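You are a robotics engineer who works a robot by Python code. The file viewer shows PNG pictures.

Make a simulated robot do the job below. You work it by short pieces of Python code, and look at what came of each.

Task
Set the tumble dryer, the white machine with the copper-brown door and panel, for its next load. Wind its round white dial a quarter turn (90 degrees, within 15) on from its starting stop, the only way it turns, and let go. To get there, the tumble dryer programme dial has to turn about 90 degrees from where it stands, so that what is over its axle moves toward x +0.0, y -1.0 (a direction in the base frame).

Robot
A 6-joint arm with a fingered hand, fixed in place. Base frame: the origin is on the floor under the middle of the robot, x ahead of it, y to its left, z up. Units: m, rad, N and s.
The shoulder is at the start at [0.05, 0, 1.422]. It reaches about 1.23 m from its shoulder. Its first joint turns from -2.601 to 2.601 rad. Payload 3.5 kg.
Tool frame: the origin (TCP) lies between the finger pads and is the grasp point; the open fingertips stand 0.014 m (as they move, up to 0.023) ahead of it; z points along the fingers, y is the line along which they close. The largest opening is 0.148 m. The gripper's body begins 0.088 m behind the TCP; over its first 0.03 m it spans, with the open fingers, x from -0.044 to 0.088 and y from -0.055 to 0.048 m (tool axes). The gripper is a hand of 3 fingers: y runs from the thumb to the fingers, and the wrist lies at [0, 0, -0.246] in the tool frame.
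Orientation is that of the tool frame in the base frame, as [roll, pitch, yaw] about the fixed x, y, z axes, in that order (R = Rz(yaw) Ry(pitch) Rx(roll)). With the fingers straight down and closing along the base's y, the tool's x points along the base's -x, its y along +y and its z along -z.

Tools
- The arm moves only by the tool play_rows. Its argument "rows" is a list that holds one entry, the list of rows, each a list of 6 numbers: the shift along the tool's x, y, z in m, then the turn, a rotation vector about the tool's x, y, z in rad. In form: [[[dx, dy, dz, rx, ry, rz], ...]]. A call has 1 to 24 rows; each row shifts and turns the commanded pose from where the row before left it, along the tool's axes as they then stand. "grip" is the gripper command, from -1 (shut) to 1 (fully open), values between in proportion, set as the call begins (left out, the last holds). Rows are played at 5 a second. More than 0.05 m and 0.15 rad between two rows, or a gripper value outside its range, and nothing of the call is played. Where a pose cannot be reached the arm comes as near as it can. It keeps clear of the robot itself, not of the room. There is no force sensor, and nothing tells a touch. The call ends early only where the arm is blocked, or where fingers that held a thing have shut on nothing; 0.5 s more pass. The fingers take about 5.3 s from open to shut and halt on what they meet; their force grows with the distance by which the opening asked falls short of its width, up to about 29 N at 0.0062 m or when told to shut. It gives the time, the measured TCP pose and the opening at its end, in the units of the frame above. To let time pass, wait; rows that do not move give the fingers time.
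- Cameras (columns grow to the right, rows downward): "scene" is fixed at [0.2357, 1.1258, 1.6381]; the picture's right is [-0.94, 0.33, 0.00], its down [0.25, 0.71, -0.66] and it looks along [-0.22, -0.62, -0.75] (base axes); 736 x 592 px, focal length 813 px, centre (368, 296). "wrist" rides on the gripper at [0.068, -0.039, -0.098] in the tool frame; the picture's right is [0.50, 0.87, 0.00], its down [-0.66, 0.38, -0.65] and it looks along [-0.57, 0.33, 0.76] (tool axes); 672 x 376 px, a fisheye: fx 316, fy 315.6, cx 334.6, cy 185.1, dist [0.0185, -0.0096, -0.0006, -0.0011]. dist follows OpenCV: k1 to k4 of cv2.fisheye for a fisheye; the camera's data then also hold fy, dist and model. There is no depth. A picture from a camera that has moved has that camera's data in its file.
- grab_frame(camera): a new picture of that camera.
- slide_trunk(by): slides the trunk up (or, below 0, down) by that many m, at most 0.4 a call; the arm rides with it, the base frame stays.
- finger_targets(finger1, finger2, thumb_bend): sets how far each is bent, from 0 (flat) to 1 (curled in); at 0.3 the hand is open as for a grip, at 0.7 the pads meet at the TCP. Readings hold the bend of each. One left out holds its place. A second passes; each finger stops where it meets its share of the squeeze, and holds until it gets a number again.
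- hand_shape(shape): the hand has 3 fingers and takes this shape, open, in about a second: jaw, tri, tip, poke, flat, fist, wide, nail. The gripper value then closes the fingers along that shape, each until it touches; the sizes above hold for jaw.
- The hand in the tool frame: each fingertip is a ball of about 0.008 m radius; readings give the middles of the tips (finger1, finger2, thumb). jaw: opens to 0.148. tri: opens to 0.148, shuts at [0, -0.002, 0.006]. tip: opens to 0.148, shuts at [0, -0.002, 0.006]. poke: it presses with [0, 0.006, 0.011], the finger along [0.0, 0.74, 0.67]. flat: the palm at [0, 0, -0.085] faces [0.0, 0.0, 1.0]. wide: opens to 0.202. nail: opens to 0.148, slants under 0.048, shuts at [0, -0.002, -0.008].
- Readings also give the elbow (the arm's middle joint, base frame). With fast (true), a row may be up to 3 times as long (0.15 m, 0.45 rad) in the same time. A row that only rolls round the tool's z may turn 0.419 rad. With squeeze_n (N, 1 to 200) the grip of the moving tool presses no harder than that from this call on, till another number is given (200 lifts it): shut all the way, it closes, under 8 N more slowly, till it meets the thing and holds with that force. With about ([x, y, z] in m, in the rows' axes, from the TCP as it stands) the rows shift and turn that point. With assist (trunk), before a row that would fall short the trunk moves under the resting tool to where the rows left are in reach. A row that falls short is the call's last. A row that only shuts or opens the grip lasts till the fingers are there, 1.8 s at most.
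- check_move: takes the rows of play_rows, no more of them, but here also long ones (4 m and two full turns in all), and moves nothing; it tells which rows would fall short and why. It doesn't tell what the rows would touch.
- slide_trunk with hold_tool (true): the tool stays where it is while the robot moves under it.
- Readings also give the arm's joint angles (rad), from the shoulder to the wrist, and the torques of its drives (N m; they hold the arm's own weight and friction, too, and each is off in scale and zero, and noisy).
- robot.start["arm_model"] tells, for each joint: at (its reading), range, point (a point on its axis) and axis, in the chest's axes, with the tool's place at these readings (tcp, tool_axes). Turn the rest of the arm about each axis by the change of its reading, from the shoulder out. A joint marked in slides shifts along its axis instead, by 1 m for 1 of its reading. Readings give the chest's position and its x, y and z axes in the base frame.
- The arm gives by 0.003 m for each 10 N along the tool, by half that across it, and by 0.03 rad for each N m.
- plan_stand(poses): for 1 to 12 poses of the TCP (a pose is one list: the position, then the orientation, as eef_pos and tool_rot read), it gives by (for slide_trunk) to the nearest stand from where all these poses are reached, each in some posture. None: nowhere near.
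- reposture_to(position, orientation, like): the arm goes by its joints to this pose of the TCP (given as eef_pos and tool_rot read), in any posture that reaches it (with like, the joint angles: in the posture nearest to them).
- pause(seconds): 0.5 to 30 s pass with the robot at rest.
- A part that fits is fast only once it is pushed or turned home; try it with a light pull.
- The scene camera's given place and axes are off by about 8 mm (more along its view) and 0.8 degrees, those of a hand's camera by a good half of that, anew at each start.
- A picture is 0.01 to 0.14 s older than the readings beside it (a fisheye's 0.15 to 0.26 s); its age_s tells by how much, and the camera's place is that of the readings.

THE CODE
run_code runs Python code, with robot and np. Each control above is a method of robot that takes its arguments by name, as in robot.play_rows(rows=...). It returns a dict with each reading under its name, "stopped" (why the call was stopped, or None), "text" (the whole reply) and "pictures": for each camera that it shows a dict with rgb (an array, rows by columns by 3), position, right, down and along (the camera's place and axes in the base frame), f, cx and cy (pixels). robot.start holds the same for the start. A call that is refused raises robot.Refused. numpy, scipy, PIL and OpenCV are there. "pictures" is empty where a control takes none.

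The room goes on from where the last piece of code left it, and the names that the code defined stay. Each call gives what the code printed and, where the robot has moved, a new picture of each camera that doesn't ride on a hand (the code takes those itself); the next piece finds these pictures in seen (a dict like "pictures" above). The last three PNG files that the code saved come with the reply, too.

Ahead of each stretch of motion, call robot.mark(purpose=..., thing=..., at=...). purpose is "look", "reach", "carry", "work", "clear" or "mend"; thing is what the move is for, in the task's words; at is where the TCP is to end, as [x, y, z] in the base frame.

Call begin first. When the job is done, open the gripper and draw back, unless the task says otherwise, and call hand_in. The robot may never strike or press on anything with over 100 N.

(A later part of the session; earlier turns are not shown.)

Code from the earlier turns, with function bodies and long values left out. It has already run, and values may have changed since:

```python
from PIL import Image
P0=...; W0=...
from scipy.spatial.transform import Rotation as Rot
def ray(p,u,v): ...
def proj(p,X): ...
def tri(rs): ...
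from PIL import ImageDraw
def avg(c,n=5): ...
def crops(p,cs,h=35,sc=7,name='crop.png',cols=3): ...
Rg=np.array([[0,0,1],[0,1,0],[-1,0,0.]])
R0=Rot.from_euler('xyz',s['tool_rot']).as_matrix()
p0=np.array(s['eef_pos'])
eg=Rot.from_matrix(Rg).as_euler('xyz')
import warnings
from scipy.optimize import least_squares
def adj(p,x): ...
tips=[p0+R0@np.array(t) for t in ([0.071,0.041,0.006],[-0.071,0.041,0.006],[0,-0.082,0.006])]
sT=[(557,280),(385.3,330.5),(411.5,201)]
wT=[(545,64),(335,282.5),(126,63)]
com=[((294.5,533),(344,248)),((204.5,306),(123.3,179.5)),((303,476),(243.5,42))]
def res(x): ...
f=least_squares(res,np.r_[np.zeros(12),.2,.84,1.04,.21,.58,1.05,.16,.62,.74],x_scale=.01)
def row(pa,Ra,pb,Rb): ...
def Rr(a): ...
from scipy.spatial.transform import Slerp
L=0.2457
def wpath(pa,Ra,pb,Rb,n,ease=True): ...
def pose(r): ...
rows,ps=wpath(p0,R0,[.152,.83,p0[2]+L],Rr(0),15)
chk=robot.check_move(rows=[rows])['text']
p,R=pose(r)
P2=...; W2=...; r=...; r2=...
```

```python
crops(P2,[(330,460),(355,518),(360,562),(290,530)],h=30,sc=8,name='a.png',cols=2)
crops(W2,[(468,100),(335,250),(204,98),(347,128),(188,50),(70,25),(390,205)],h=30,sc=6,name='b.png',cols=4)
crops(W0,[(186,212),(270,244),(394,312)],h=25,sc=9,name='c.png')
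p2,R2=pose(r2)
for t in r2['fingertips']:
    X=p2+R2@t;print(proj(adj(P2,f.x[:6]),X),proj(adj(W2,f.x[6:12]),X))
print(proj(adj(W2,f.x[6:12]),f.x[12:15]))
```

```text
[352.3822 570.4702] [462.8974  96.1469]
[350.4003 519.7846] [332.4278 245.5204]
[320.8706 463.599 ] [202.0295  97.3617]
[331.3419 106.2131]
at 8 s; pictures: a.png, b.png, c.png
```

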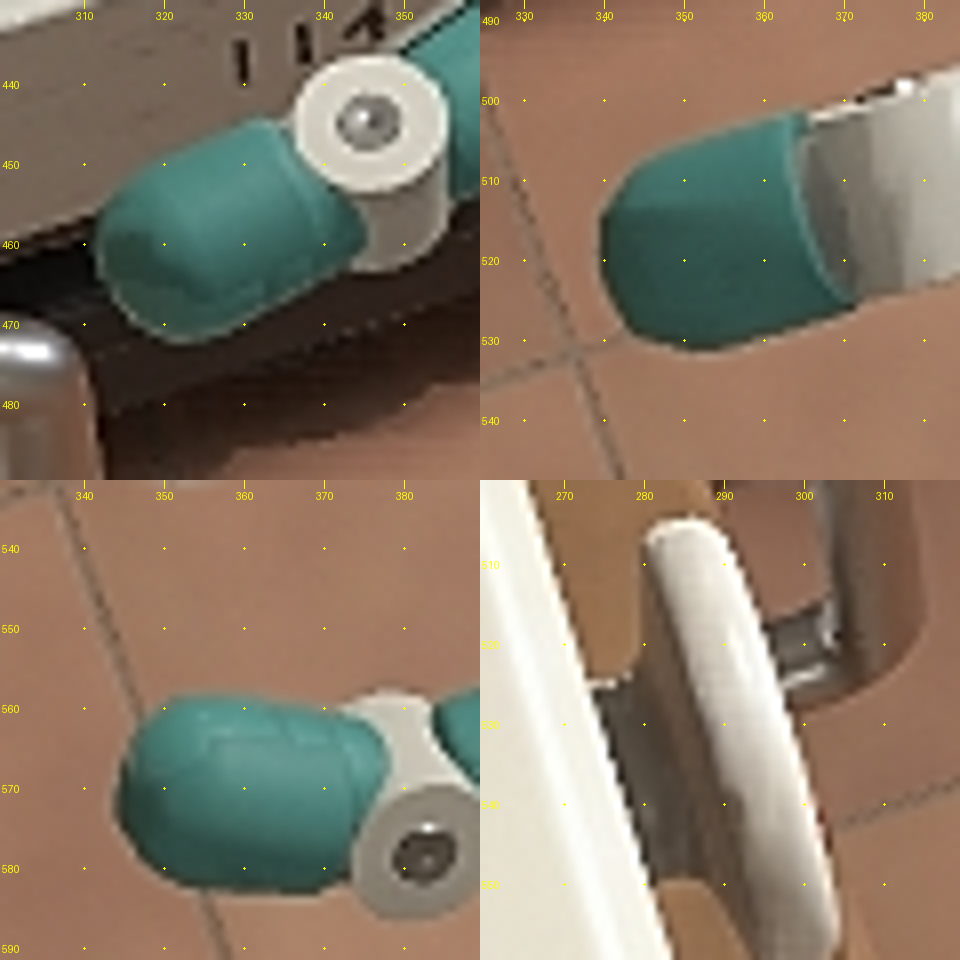

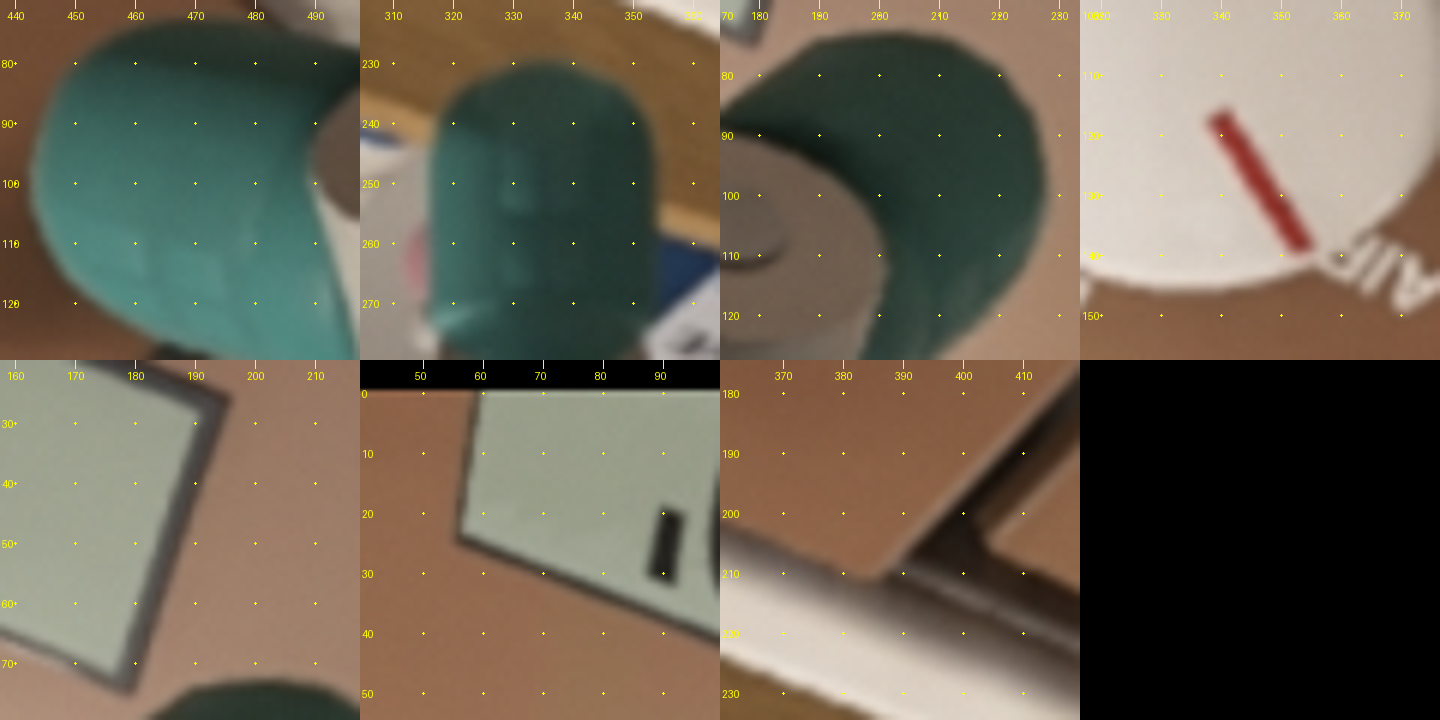

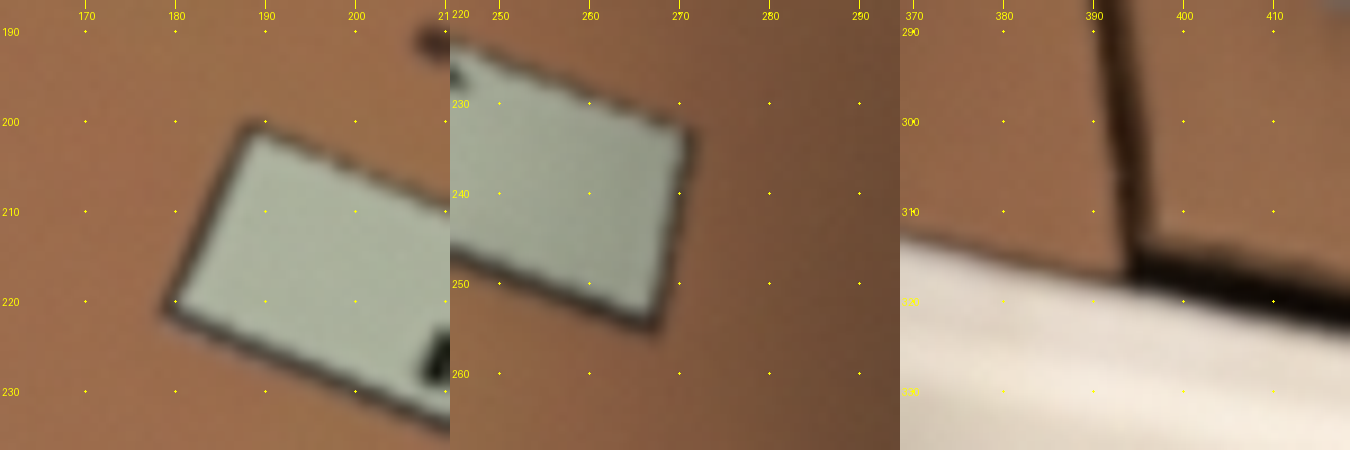

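```python
from scipy.ndimage import map_coordinates,gaussian_filter
def outline(p,c,r0,r1,n=36):
    g=gaussian_filter(p['rgb'][...,2].astype(float),.6);o=[]
    for a in np.linspace(0,2*np.pi,n,endpoint=False):
        rr=np.arange(r0,r1,.2);v=map_coordinates(g,[c[1]+rr*np.sin(a),c[0]+rr*np.cos(a)],order=3)
        k=np.argmin(np.gradient(np.log(v+10)));o.append((c[0]+rr[k]*np.cos(a),c[1]+rr[k]*np.sin(a)))
    return np.array(o)
o2=outline(W2,(335,102.5),40,52);o0=outline(W0,(343,249),14.5,23)
oS=np.array([(285,504.3),(281,506),(289.5,506.5),(295,521),(300,537),(304.3,554),(302.5,560),(298,562),(294.5,559)])
tips2=[p2+R2@np.array(t) for t in ([0.0436,0.0248,0.006],[-0.0436,0.0248,0.006],[0,-0.0504,0.006])]
sT2=[(355.5,570.5),(351,519),(322.7,461)];wT2=[(466.5,97.5),(335,248.5),(203.5,97)]
ww=[((349.3,249),(339.5,116.8)),((358.5,257.5),(353.8,139)),((270.3,233.5),(191,28)),((266.5,253.3),(176.5,72)),((180.3,220.3),(57,23.2)),((393,318),(385,211.5))]
ang=np.linspace(0,2*np.pi,720)
def sil(p,uv,C,Rm,rr):
    ring=C+Rm*np.c_[0*ang,np.cos(ang),np.sin(ang)];out=[]
    for u,v in uv:
        o,d=ray(p,u,v);out.append(np.linalg.norm(np.cross(ring-o,d),axis=1).min()-rr)
    return np.array(out)
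def res2(x):
    S=adj(P0,x[:6]);W=adj(W0,x[6:12]);V=adj(adj(W2,x[6:12]),x[17:23]);C=x[12:15]
    r=[x[:6]/[.005,.005,.01,.009,.009,.009],x[6:12]/[.003,.003,.01,.005,.005,.005],x[17:23]/([.0007]*3+[.003]*3)]
    for t,a,b in zip(tips,sT,wT): r+=[(proj(S,t)-a)/1.5,(proj(W,t)-b)/2]
    for t,a,b in zip(tips2,sT2,wT2): r+=[(proj(S,t)-a)/1.2,(proj(adj(W2,x[6:12]),t)-b)/2]
    for i,(a,b) in enumerate(com[1:]):
        X=x[23+3*i:26+3*i];r+=[(proj(S,X)-a)/2,(proj(W,X)-b)/1.5]
    for i,(a,b) in enumerate(ww):
        X=x[29+3*i:32+3*i];r+=[(proj(W,X)-a)/.7,(proj(V,X)-b)/.9]
    r+=[sil(V,o2,C,x[15],x[16])/.0006,sil(W,o0,C,x[15],x[16])/.001,sil(S,oS,C,x[15],x[16])/.0007]
    return np.concatenate(r)
x0=np.r_[f.x[:12],.199,.83,1.05,.02,.004,np.zeros(6),f.x[15:21],np.concatenate([tri([ray(adj(W0,f.x[6:12]),*a),ray(adj(W2,f.x[6:12]),*b)])[0] for a,b in ww])]
g=least_squares(res2,x0,x_scale=.01,loss='soft_l1')
print(g.x[:6],g.x[6:12],g.x[12:17],g.x[17:23],g.x[23:].reshape(-1,3),g.fun.round(1),sep='\n')
print(np.sqrt(np.diag(np.linalg.inv(g.jac.T@g.jac)))[12:17])
S=adj(P0,g.x[:6])
for uv in [(177,212),(198.5,280),(215,332),(273,524),(284.5,562)]:
    o,d=ray(S,*uv);print((o+d*(1.11-o[2])/d[2]))
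im=Image.fromarray(W2['rgb']).resize((2016,1128),Image.BICUBIC);d=ImageDraw.Draw(im)
for u,v in (o2+.5)*3:d.ellipse([u-2,v-2,u+2,v+2],fill='blue')
im.crop((750,100,1250,520)).save('a.png')
```

```text
[ 0.0015 -0.0079  0.0098  0.0074 -0.004   0.0191]
[-0.0009  0.0013  0.0165 -0.0021  0.0021 -0.0013]
[0.1999 0.8297 1.0502 0.017  0.0055]
[-0.0008 -0.0005 -0.0009  0.0022 -0.0031 -0.0001]
[[0.2126 0.5901 1.0617]
 [0.151  0.6215 0.7587]
 [0.1949 0.8334 1.0524]
 [0.1951 0.8456 1.0594]
 [0.2146 0.7498 1.0521]
 [0.2145 0.7496 1.0781]
 [0.2145 0.6603 1.078 ]
 [0.2182 0.9045 1.11  ]]
[ 0.3 -1.6  1.   0.8 -0.4  2.1 -0.3  0.4  1.6 -0.4  0.4 -0.3 -1.1 -0.7 -1.4  0.7 -1.  -0.  -0.3 -0.4  0.6  0.7  0.3 -0.7  0.4 -1.   0.7  0.7  0.3
  0.4 -0.8 -1.  -0.7 -0.   0.1  0.1 -0.8 -2.1  0.   1.8  0.   0.   0.1  0.3 -0.2  0.1 -0.5 -0.3  0.6 -0.2 -0.4 -0.1  0.1  0.1  0.2  0.  -0.1 -0.1
 -0.1 -0.1  0.1  0.1  0.1  0.1 -0.1 -0.1  0.2  0.4 -0.4 -0.2  0.2 -0.  -0.1 -0.1 -0.4 -0.6 -0.7 -0.5 -0.5  5.2  3.1 -0.1 -0.1 -0.2 -0.1 -0.1 -0.5
 -0.3 -0.1  0.5  0.2  0.   0.1 -0.1 -0.2 -0.2 -0.4 -2.4 -2.7 -0.1  0.3  0.4  0.1  0.2  0.3  0.1  0.3  0.1 -0.2 -0.1  0.1  0.6  0.4  0.3  0.1  0.
 -0.3  0.1  0.5 -0.  -0.2  0.2  0.5  0.5  0.5  0.3  0.5  0.5  0.3  0.3  0.4  0.6  0.2  0.2  0.2  0.1  0.2  0.2  0.4  0.4  0.3  0.3  0.2  0.1  0.5
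  0.4 -0.3 -1.1 -0.1 -0.7 -0.5  0.   0.1 -0.6 -3.1]
[0.0007 0.0007 0.001  0.0008 0.0007]
[0.2133 0.5066 1.11  ]
[0.2126 0.6016 1.11  ]
[0.2121 0.6651 1.11  ]
[0.2126 0.8481 1.11  ]
[0.2126 0.8772 1.11  ]
at 8 s; pictures: a.png
```

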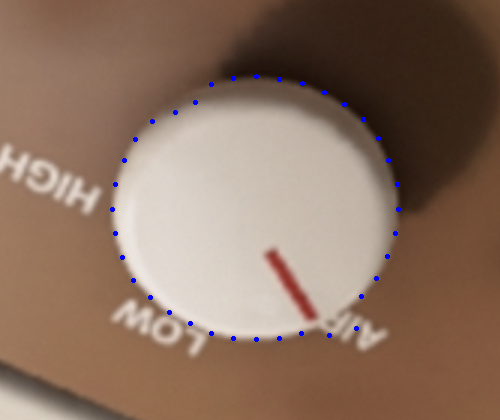

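```python
G=np.array([.198,.8299,1.0503])
rows,ps=wpath(p2,R2,G,Rr(0),5)
robot.mark(purpose='reach',thing='tumble dryer dial',at=G.tolist())
r=robot.play_rows(rows=[rows]);print(r['text'])
p,R=pose(r)
if r['stopped'] is None and np.linalg.norm(p-G)<.003:
    r=robot.play_rows(rows=[[[0]*6]],grip=-1,squeeze_n=20);print(r['text'])
r3=r
W3=robot.grab_frame(camera='wrist')['pictures']['wrist'];P3=robot.grab_frame(camera='scene')['pictures']['scene']
Image.fromarray(W3['rgb']).resize((1344,752),Image.LANCZOS).save('wrist.png')
Image.fromarray(P3['rgb']).crop((230,450,400,592)).resize((1020,852),Image.BICUBIC).save('crop.png')
```

```text
time_s: 10.0
eef_pos: [0.1975, 0.8306, 1.0517]
tool_rot: [-2.736, 1.57, -2.737]
finger_gap: 0.0857
shape: jaw
bend: [0.47, 0.47, 0.48]
fingertips: [[0.0438, 0.0246, 0.0062], [-0.0435, 0.0249, 0.0055], [-0.0002, -0.0504, 0.0063]]
joint angles: [-1.688, 0.0, 0.183, 0.213, -1.569, -1.689, 0.0]
joint torques: [-0.17, -0.07, 0.25, 0.16, -0.98, -0.02, -0.03]
elbow: [-0.0354, 0.7311, 1.0517]
joints allow a turn about the tool's z of: [2.967, -2.967]
trunk travel left (down, up): [-0.566, 0.404]
chest position: [0.001, 0.0005, 1.0514]
chest axes: [[1.0, 0.0, 0.0], [0.0, 1.0, -0.0002], [0.0, 0.0002, 1.0]]
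time_s: 12.5
eef_pos: [0.2023, 0.8276, 1.0503]
tool_rot: [-0.579, 1.568, -0.584]
finger_gap: 0.0332
shape: jaw
bend: [0.62, 0.62, 0.62]
fingertips: [[0.02, 0.0116, 0.0055], [-0.0203, 0.0124, 0.0044], [-0.0002, -0.023, 0.0055]]
joint angles: [-1.684, 0.0, 0.183, 0.211, -1.573, -1.688, -0.002]
joint torques: [-5.43, -0.06, 2.98, 3.33, -0.22, 0.56, -0.05]
elbow: [-0.0323, 0.732, 1.051]
joints allow a turn about the tool's z of: [2.967, -2.967]
trunk travel left (down, up): [-0.566, 0.404]
chest position: [0.0008, -0.0007, 1.0494]
chest axes: [[1.0, -0.0012, -0.0004], [0.0012, 1.0, 0.0003], [0.0004, -0.0003, 1.0]]
at 13 s; pictures: scene, wrist.png, crop.png
```

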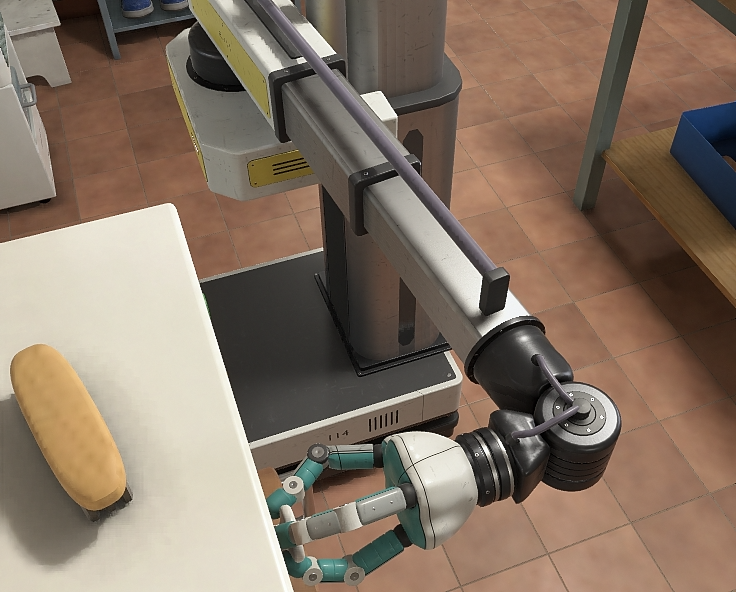

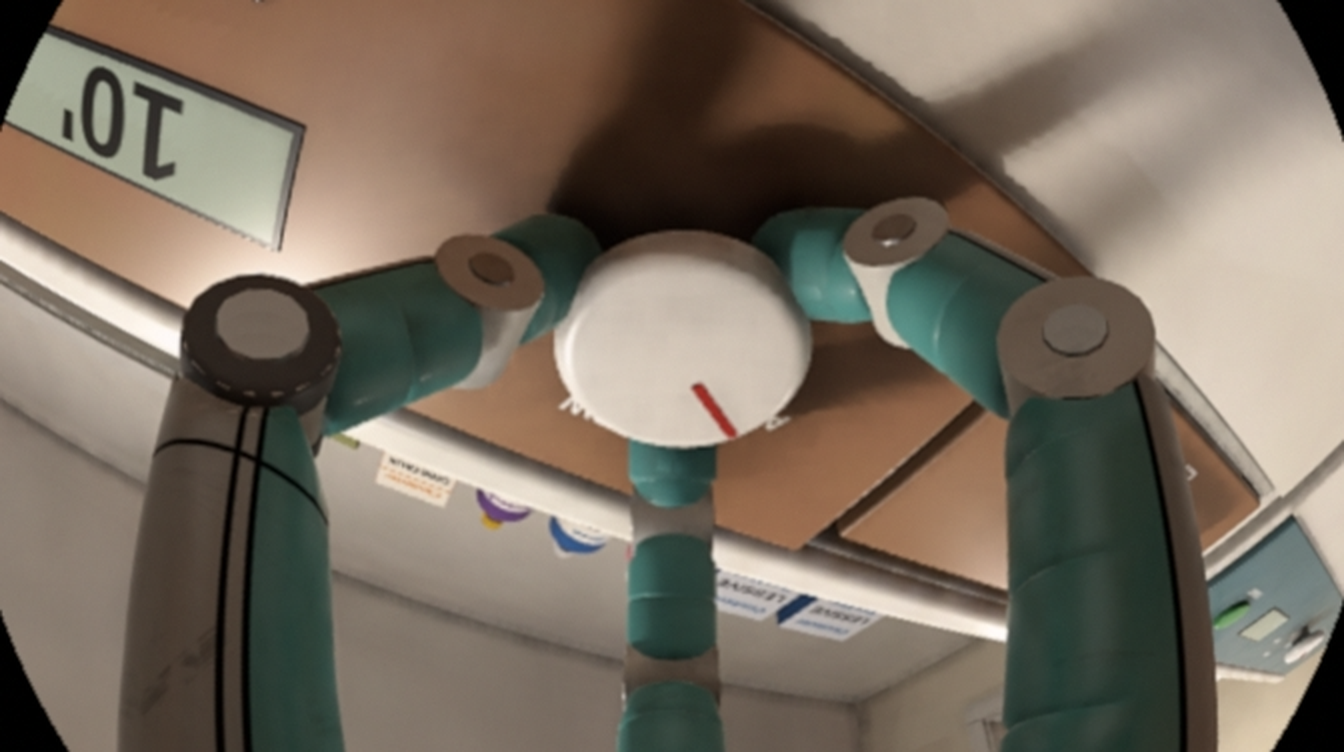

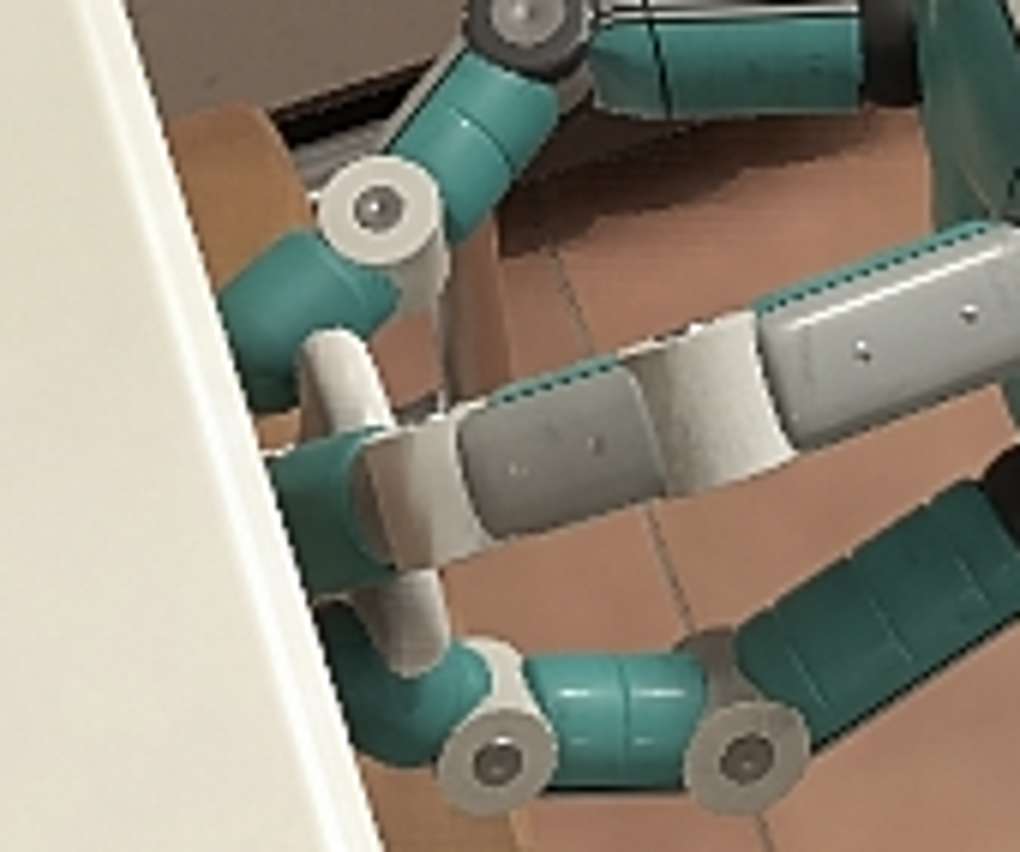

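```python
def mark_angle(Wp):
    V=adj(Wp,g.x[6:12]);im=Wp['rgb'].astype(float);c=proj(V,[.195,.8297,1.0502])
    m=(im[...,0]>1.9*im[...,1])&(im[...,1]<1.25*im[...,2])&(im[...,0]>60)
    pts=[]
    for v,u in zip(*np.nonzero(m)):
        if np.hypot(u-c[0],v-c[1])<75:
            o,d=ray(V,u,v);X=o+d*(.195-o[0])/d[0]
            if np.hypot(X[1]-.8297,X[2]-1.0502)<.021:pts.append(X[1:]-[.8297,1.0502])
    pts=np.array(pts);mu=pts.mean(0);e=np.linalg.svd(pts-mu)[2][0];e*=np.sign(e@mu)
    return len(pts),np.degrees(np.arctan2(-e[0],e[1])),np.degrees(np.arctan2(-mu[0],mu[1]))
print(mark_angle(W2),mark_angle(W3))
w=np.array([.4,.75]+[1]*9+[.75,.4]);w=w/w.sum()*np.pi/2
rows=[[0,0,0,0,0,float(a)] for a in w]
chk=robot.check_move(rows=[rows])['text'];print(chk);assert chk.startswith('every')
robot.mark(purpose='work',thing='tumble dryer dial',at=G.tolist())
r=robot.play_rows(rows=[rows]);print(r['text']);r4=r
W4=robot.grab_frame(camera='wrist')['pictures']['wrist']
Image.fromarray(W4['rgb']).resize((1344,752),Image.LANCZOS).save('wrist.png')
print(mark_angle(W4))
```

```text
(65, np.float64(-60.28770296464993), np.float64(-61.92701197938333)) (125, np.float64(-59.9167271646939), np.float64(-63.761797366036525))
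every row is in reach
fingertips at the last pose, as now bent (base frame): [[0.203, 0.85, 1.063], [0.203, 0.81, 1.063], [0.203, 0.83, 1.029]]
time_s: 15.5
eef_pos: [0.2014, 0.8291, 1.0478]
tool_rot: [1.579, 0.007, 1.57]
finger_gap: 0.0331
shape: jaw
bend: [0.62, 0.63, 0.62]
fingertips: [[0.0201, 0.0113, 0.0045], [-0.0202, 0.0105, 0.0051], [-0.0002, -0.023, 0.0055]]
joint angles: [-1.684, 0.0, 0.183, 0.211, -1.562, -1.686, 1.566]
joint torques: [-6.53, -0.06, 1.85, 1.55, -1.06, 0.14, 0.12]
elbow: [-0.0323, 0.732, 1.051]
joints allow a turn about the tool's z of: [1.396, -4.538]
trunk travel left (down, up): [-0.566, 0.404]
chest position: [0.0016, 0.0006, 1.0509]
chest axes: [[1.0, -0.0001, -0.0007], [0.0001, 1.0, -0.0001], [0.0007, 0.0001, 1.0]]
(97, np.float64(29.51161662773171), np.float64(35.2450831513392))
at 15 s; pictures: scene, wrist.png
```

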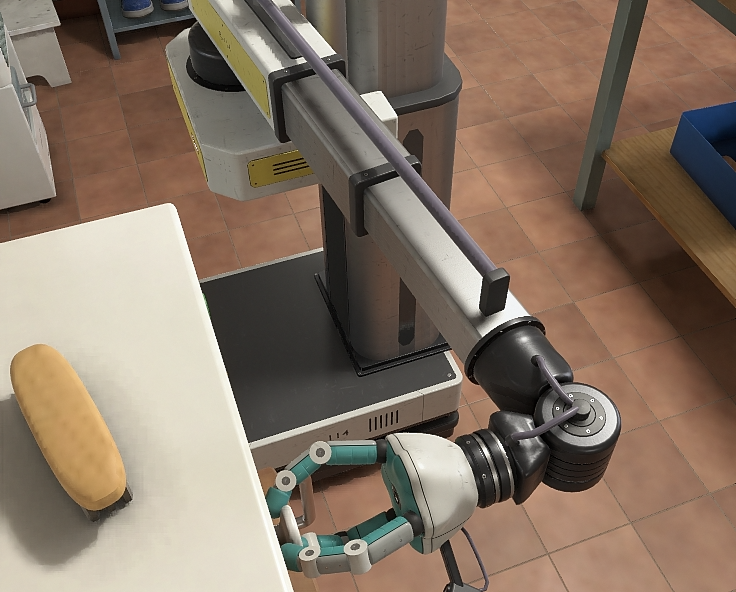

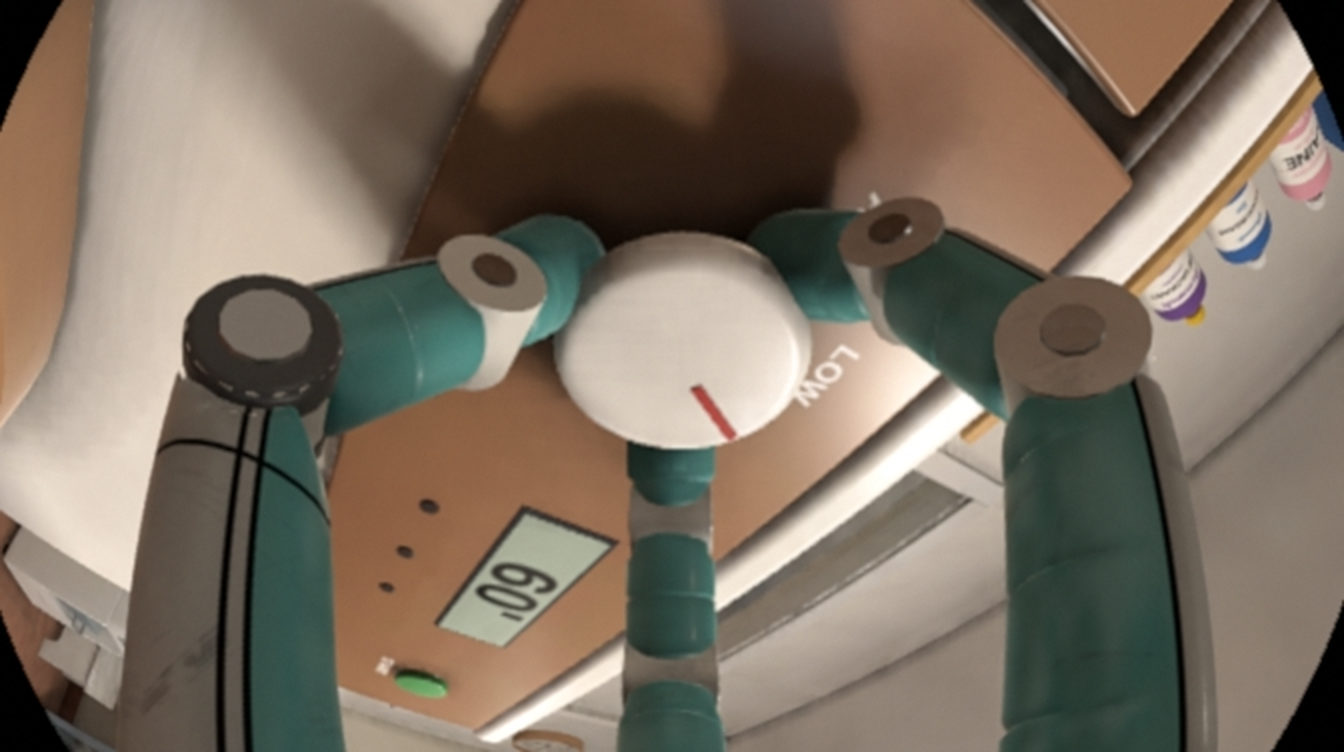

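```python
E=np.array([.08,.835,1.0503]);RE=Rot.from_euler('z',8,degrees=True).as_matrix()@Rr(90)
robot.mark(purpose='clear',thing='tumble dryer dial',at=E.tolist())
r=robot.play_rows(rows=[[[0]*6]],grip=0.1);print(r['text'])
assert r['finger_gap']>.06
rows,ps=wpath(G,Rr(90),E,RE,10)
chk=robot.check_move(rows=[rows])['text'];print(chk);assert chk.startswith('every')
r=robot.play_rows(rows=[rows],grip=1);print(r['text'])
W5=robot.grab_frame(camera='wrist')['pictures']['wrist']
Image.fromarray(W5['rgb']).resize((1344,752),Image.LANCZOS).save('wrist.png')
print(mark_angle(W5))
```

```text
time_s: 17.2
eef_pos: [0.1977, 0.8295, 1.0497]
tool_rot: [1.571, 0.002, 1.571]
finger_gap: 0.0805
shape: jaw
bend: [0.48, 0.48, 0.48]
fingertips: [[0.0418, 0.0241, 0.0061], [-0.0418, 0.0243, 0.0055], [-0.0008, -0.0487, 0.0064]]
joint angles: [-1.688, 0.0, 0.185, 0.211, -1.571, -1.689, 1.569]
joint torques: [-0.4, -0.08, 0.02, 0.2, -1.04, -0.1, 0.0]
elbow: [-0.0372, 0.7298, 1.0486]
joints allow a turn about the tool's z of: [1.396, -4.538]
trunk travel left (down, up): [-0.566, 0.404]
chest position: [0.0005, -0.0004, 1.0507]
chest axes: [[1.0, 0.0002, 0.0001], [-0.0002, 1.0, -0.0003], [-0.0001, 0.0003, 1.0]]
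would fall short: row 5, 6, 7, 8, 9, 10 (row 5: the arm would meet the robot's body; short by 0.012 m and 0.017 rad; no clear posture reaches the last pose from here; with assist the robot looks for a place from which the rows are in reach)
fingertips at the last pose, as now bent (base frame): [[0.08, 0.877, 1.075], [0.092, 0.794, 1.075], [0.086, 0.835, 1.003]]
Traceback (most recent call last):
  File "code11", line 6, in <module>
    chk=robot.check_move(rows=[rows])['text'];print(chk);assert chk.startswith('every')
                                                                ~~~~~~~~~~~~~~^^^^^^^^^
AssertionError
at 17 s; pictures: scene
```

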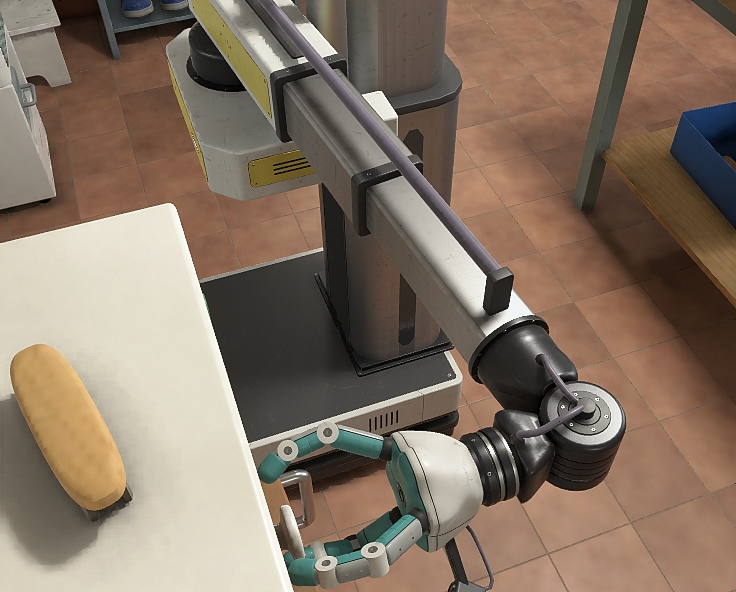

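```python
E=np.array([.152,.83,1.0503])
rows,ps=wpath(G,Rr(90),E,Rr(90),5)
chk=robot.check_move(rows=[rows])['text'];print(chk);assert chk.startswith('every')
robot.mark(purpose='clear',thing='tumble dryer dial',at=[.152,.83,1.19])
r=robot.play_rows(rows=[rows],grip=1);print(r['text'])
W5=robot.grab_frame(camera='wrist')['pictures']['wrist']
Image.fromarray(W5['rgb']).resize((1344,752),Image.LANCZOS).save('wrist.png')
m=mark_angle(W5);print(m)
if r['stopped'] is None and abs(m[1]-30)<8:
    r=robot.slide_trunk(by=.14);print(r['text'])
    W6=robot.grab_frame(camera='wrist')['pictures']['wrist']
    Image.fromarray(W6['rgb']).save('wrist2.png')
```

```text
every row is in reach
fingertips at the last pose, as now bent (base frame): [[0.158, 0.872, 1.075], [0.158, 0.788, 1.075], [0.158, 0.83, 1.003]]
time_s: 19.2
eef_pos: [0.1505, 0.8298, 1.0516]
tool_rot: [1.569, 0.002, 1.573]
finger_gap: 0.148
shape: jaw
bend: [0.3, 0.3, 0.3]
fingertips: [[0.0713, 0.0403, 0.0056], [-0.0707, 0.0411, 0.006], [0.0002, -0.0826, 0.0061]]
joint angles: [-1.744, 0.0, 0.187, 0.215, -1.573, -1.744, 1.569]
joint torques: [-0.1, -0.06, 0.1, 0.24, -1.05, -0.05, -0.03]
elbow: [-0.0801, 0.7298, 1.0506]
joints allow a turn about the tool's z of: [1.396, -4.538]
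trunk travel left (down, up): [-0.566, 0.404]
chest position: [0.0006, -0.0005, 1.0507]
chest axes: [[1.0, 0.0, 0.0], [0.0, 1.0, -0.0002], [0.0, 0.0002, 1.0]]
(41, np.float64(30.584758110609854), np.float64(27.574630075599217))
time_s: 21.1
eef_pos: [0.1513, 0.8281, 1.1939]
tool_rot: [1.571, 0.002, 1.573]
finger_gap: 0.148
shape: jaw
bend: [0.3, 0.3, 0.3]
fingertips: [[0.0713, 0.0403, 0.0056], [-0.0707, 0.0411, 0.006], [0.0002, -0.0826, 0.0061]]
joint angles: [-1.744, 0.0, 0.187, 0.215, -1.571, -1.744, 1.569]
joint torques: [0.18, -0.07, -0.03, 0.0, -0.9, 0.01, 0.02]
elbow: [-0.0777, 0.7301, 1.1916]
trunk travel left (down, up): [-0.706, 0.264]
chest position: [0.001, 0.0001, 1.1918]
chest axes: [[1.0, 0.0, 0.0], [0.0, 1.0, 0.0], [0.0, 0.0, 1.0]]
at 21 s; pictures: scene, wrist.png, wrist2.png
```

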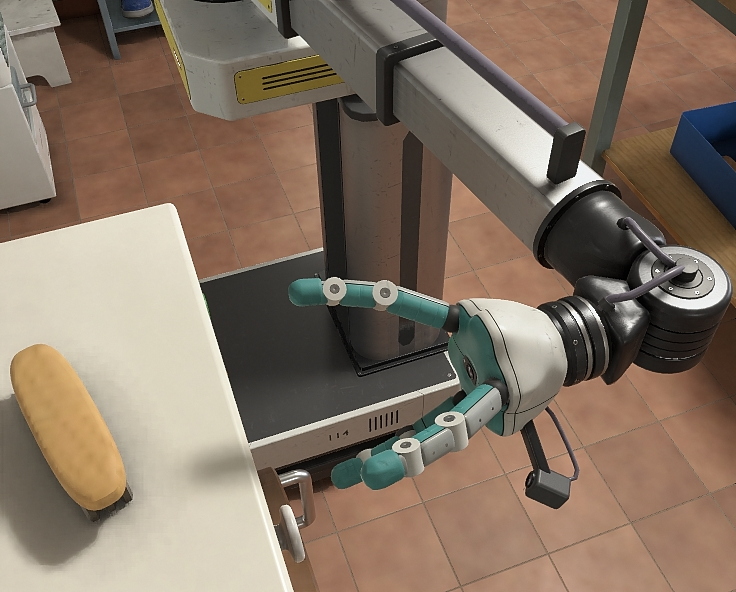

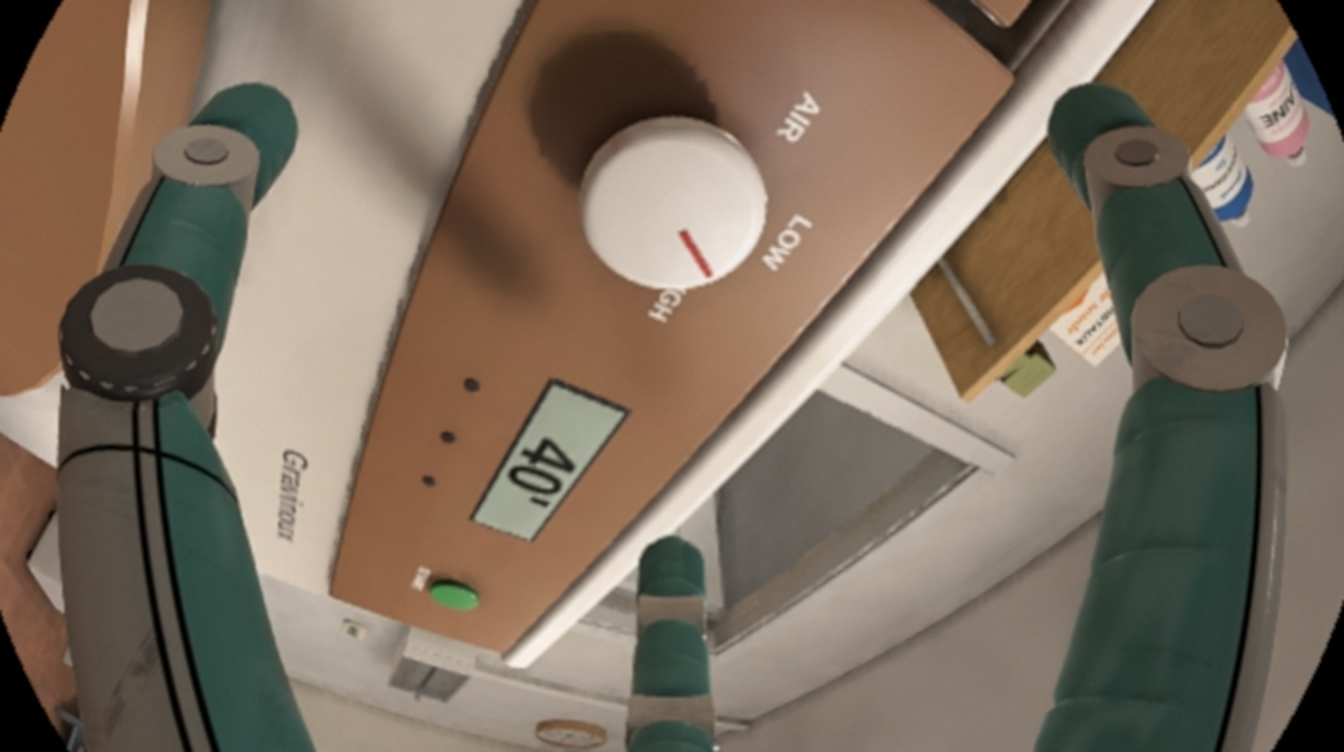

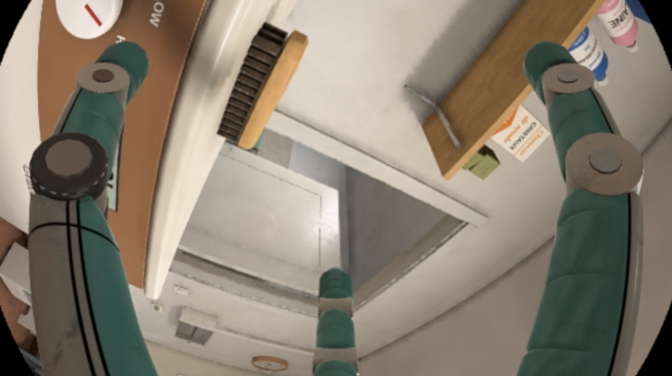

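```python
print(mark_angle(W6))
import time;time.sleep(2)
W7=robot.grab_frame(camera='wrist')['pictures']['wrist'];print(mark_angle(W7))
```

```text
(58, np.float64(29.75061215691635), np.float64(32.00791466748489))
(58, np.float64(29.75061215691635), np.float64(32.00791466748489))
at 21 s; pictures: none, as the robot has not moved
```

Request:
hand_in()

```text
Handed in.
```

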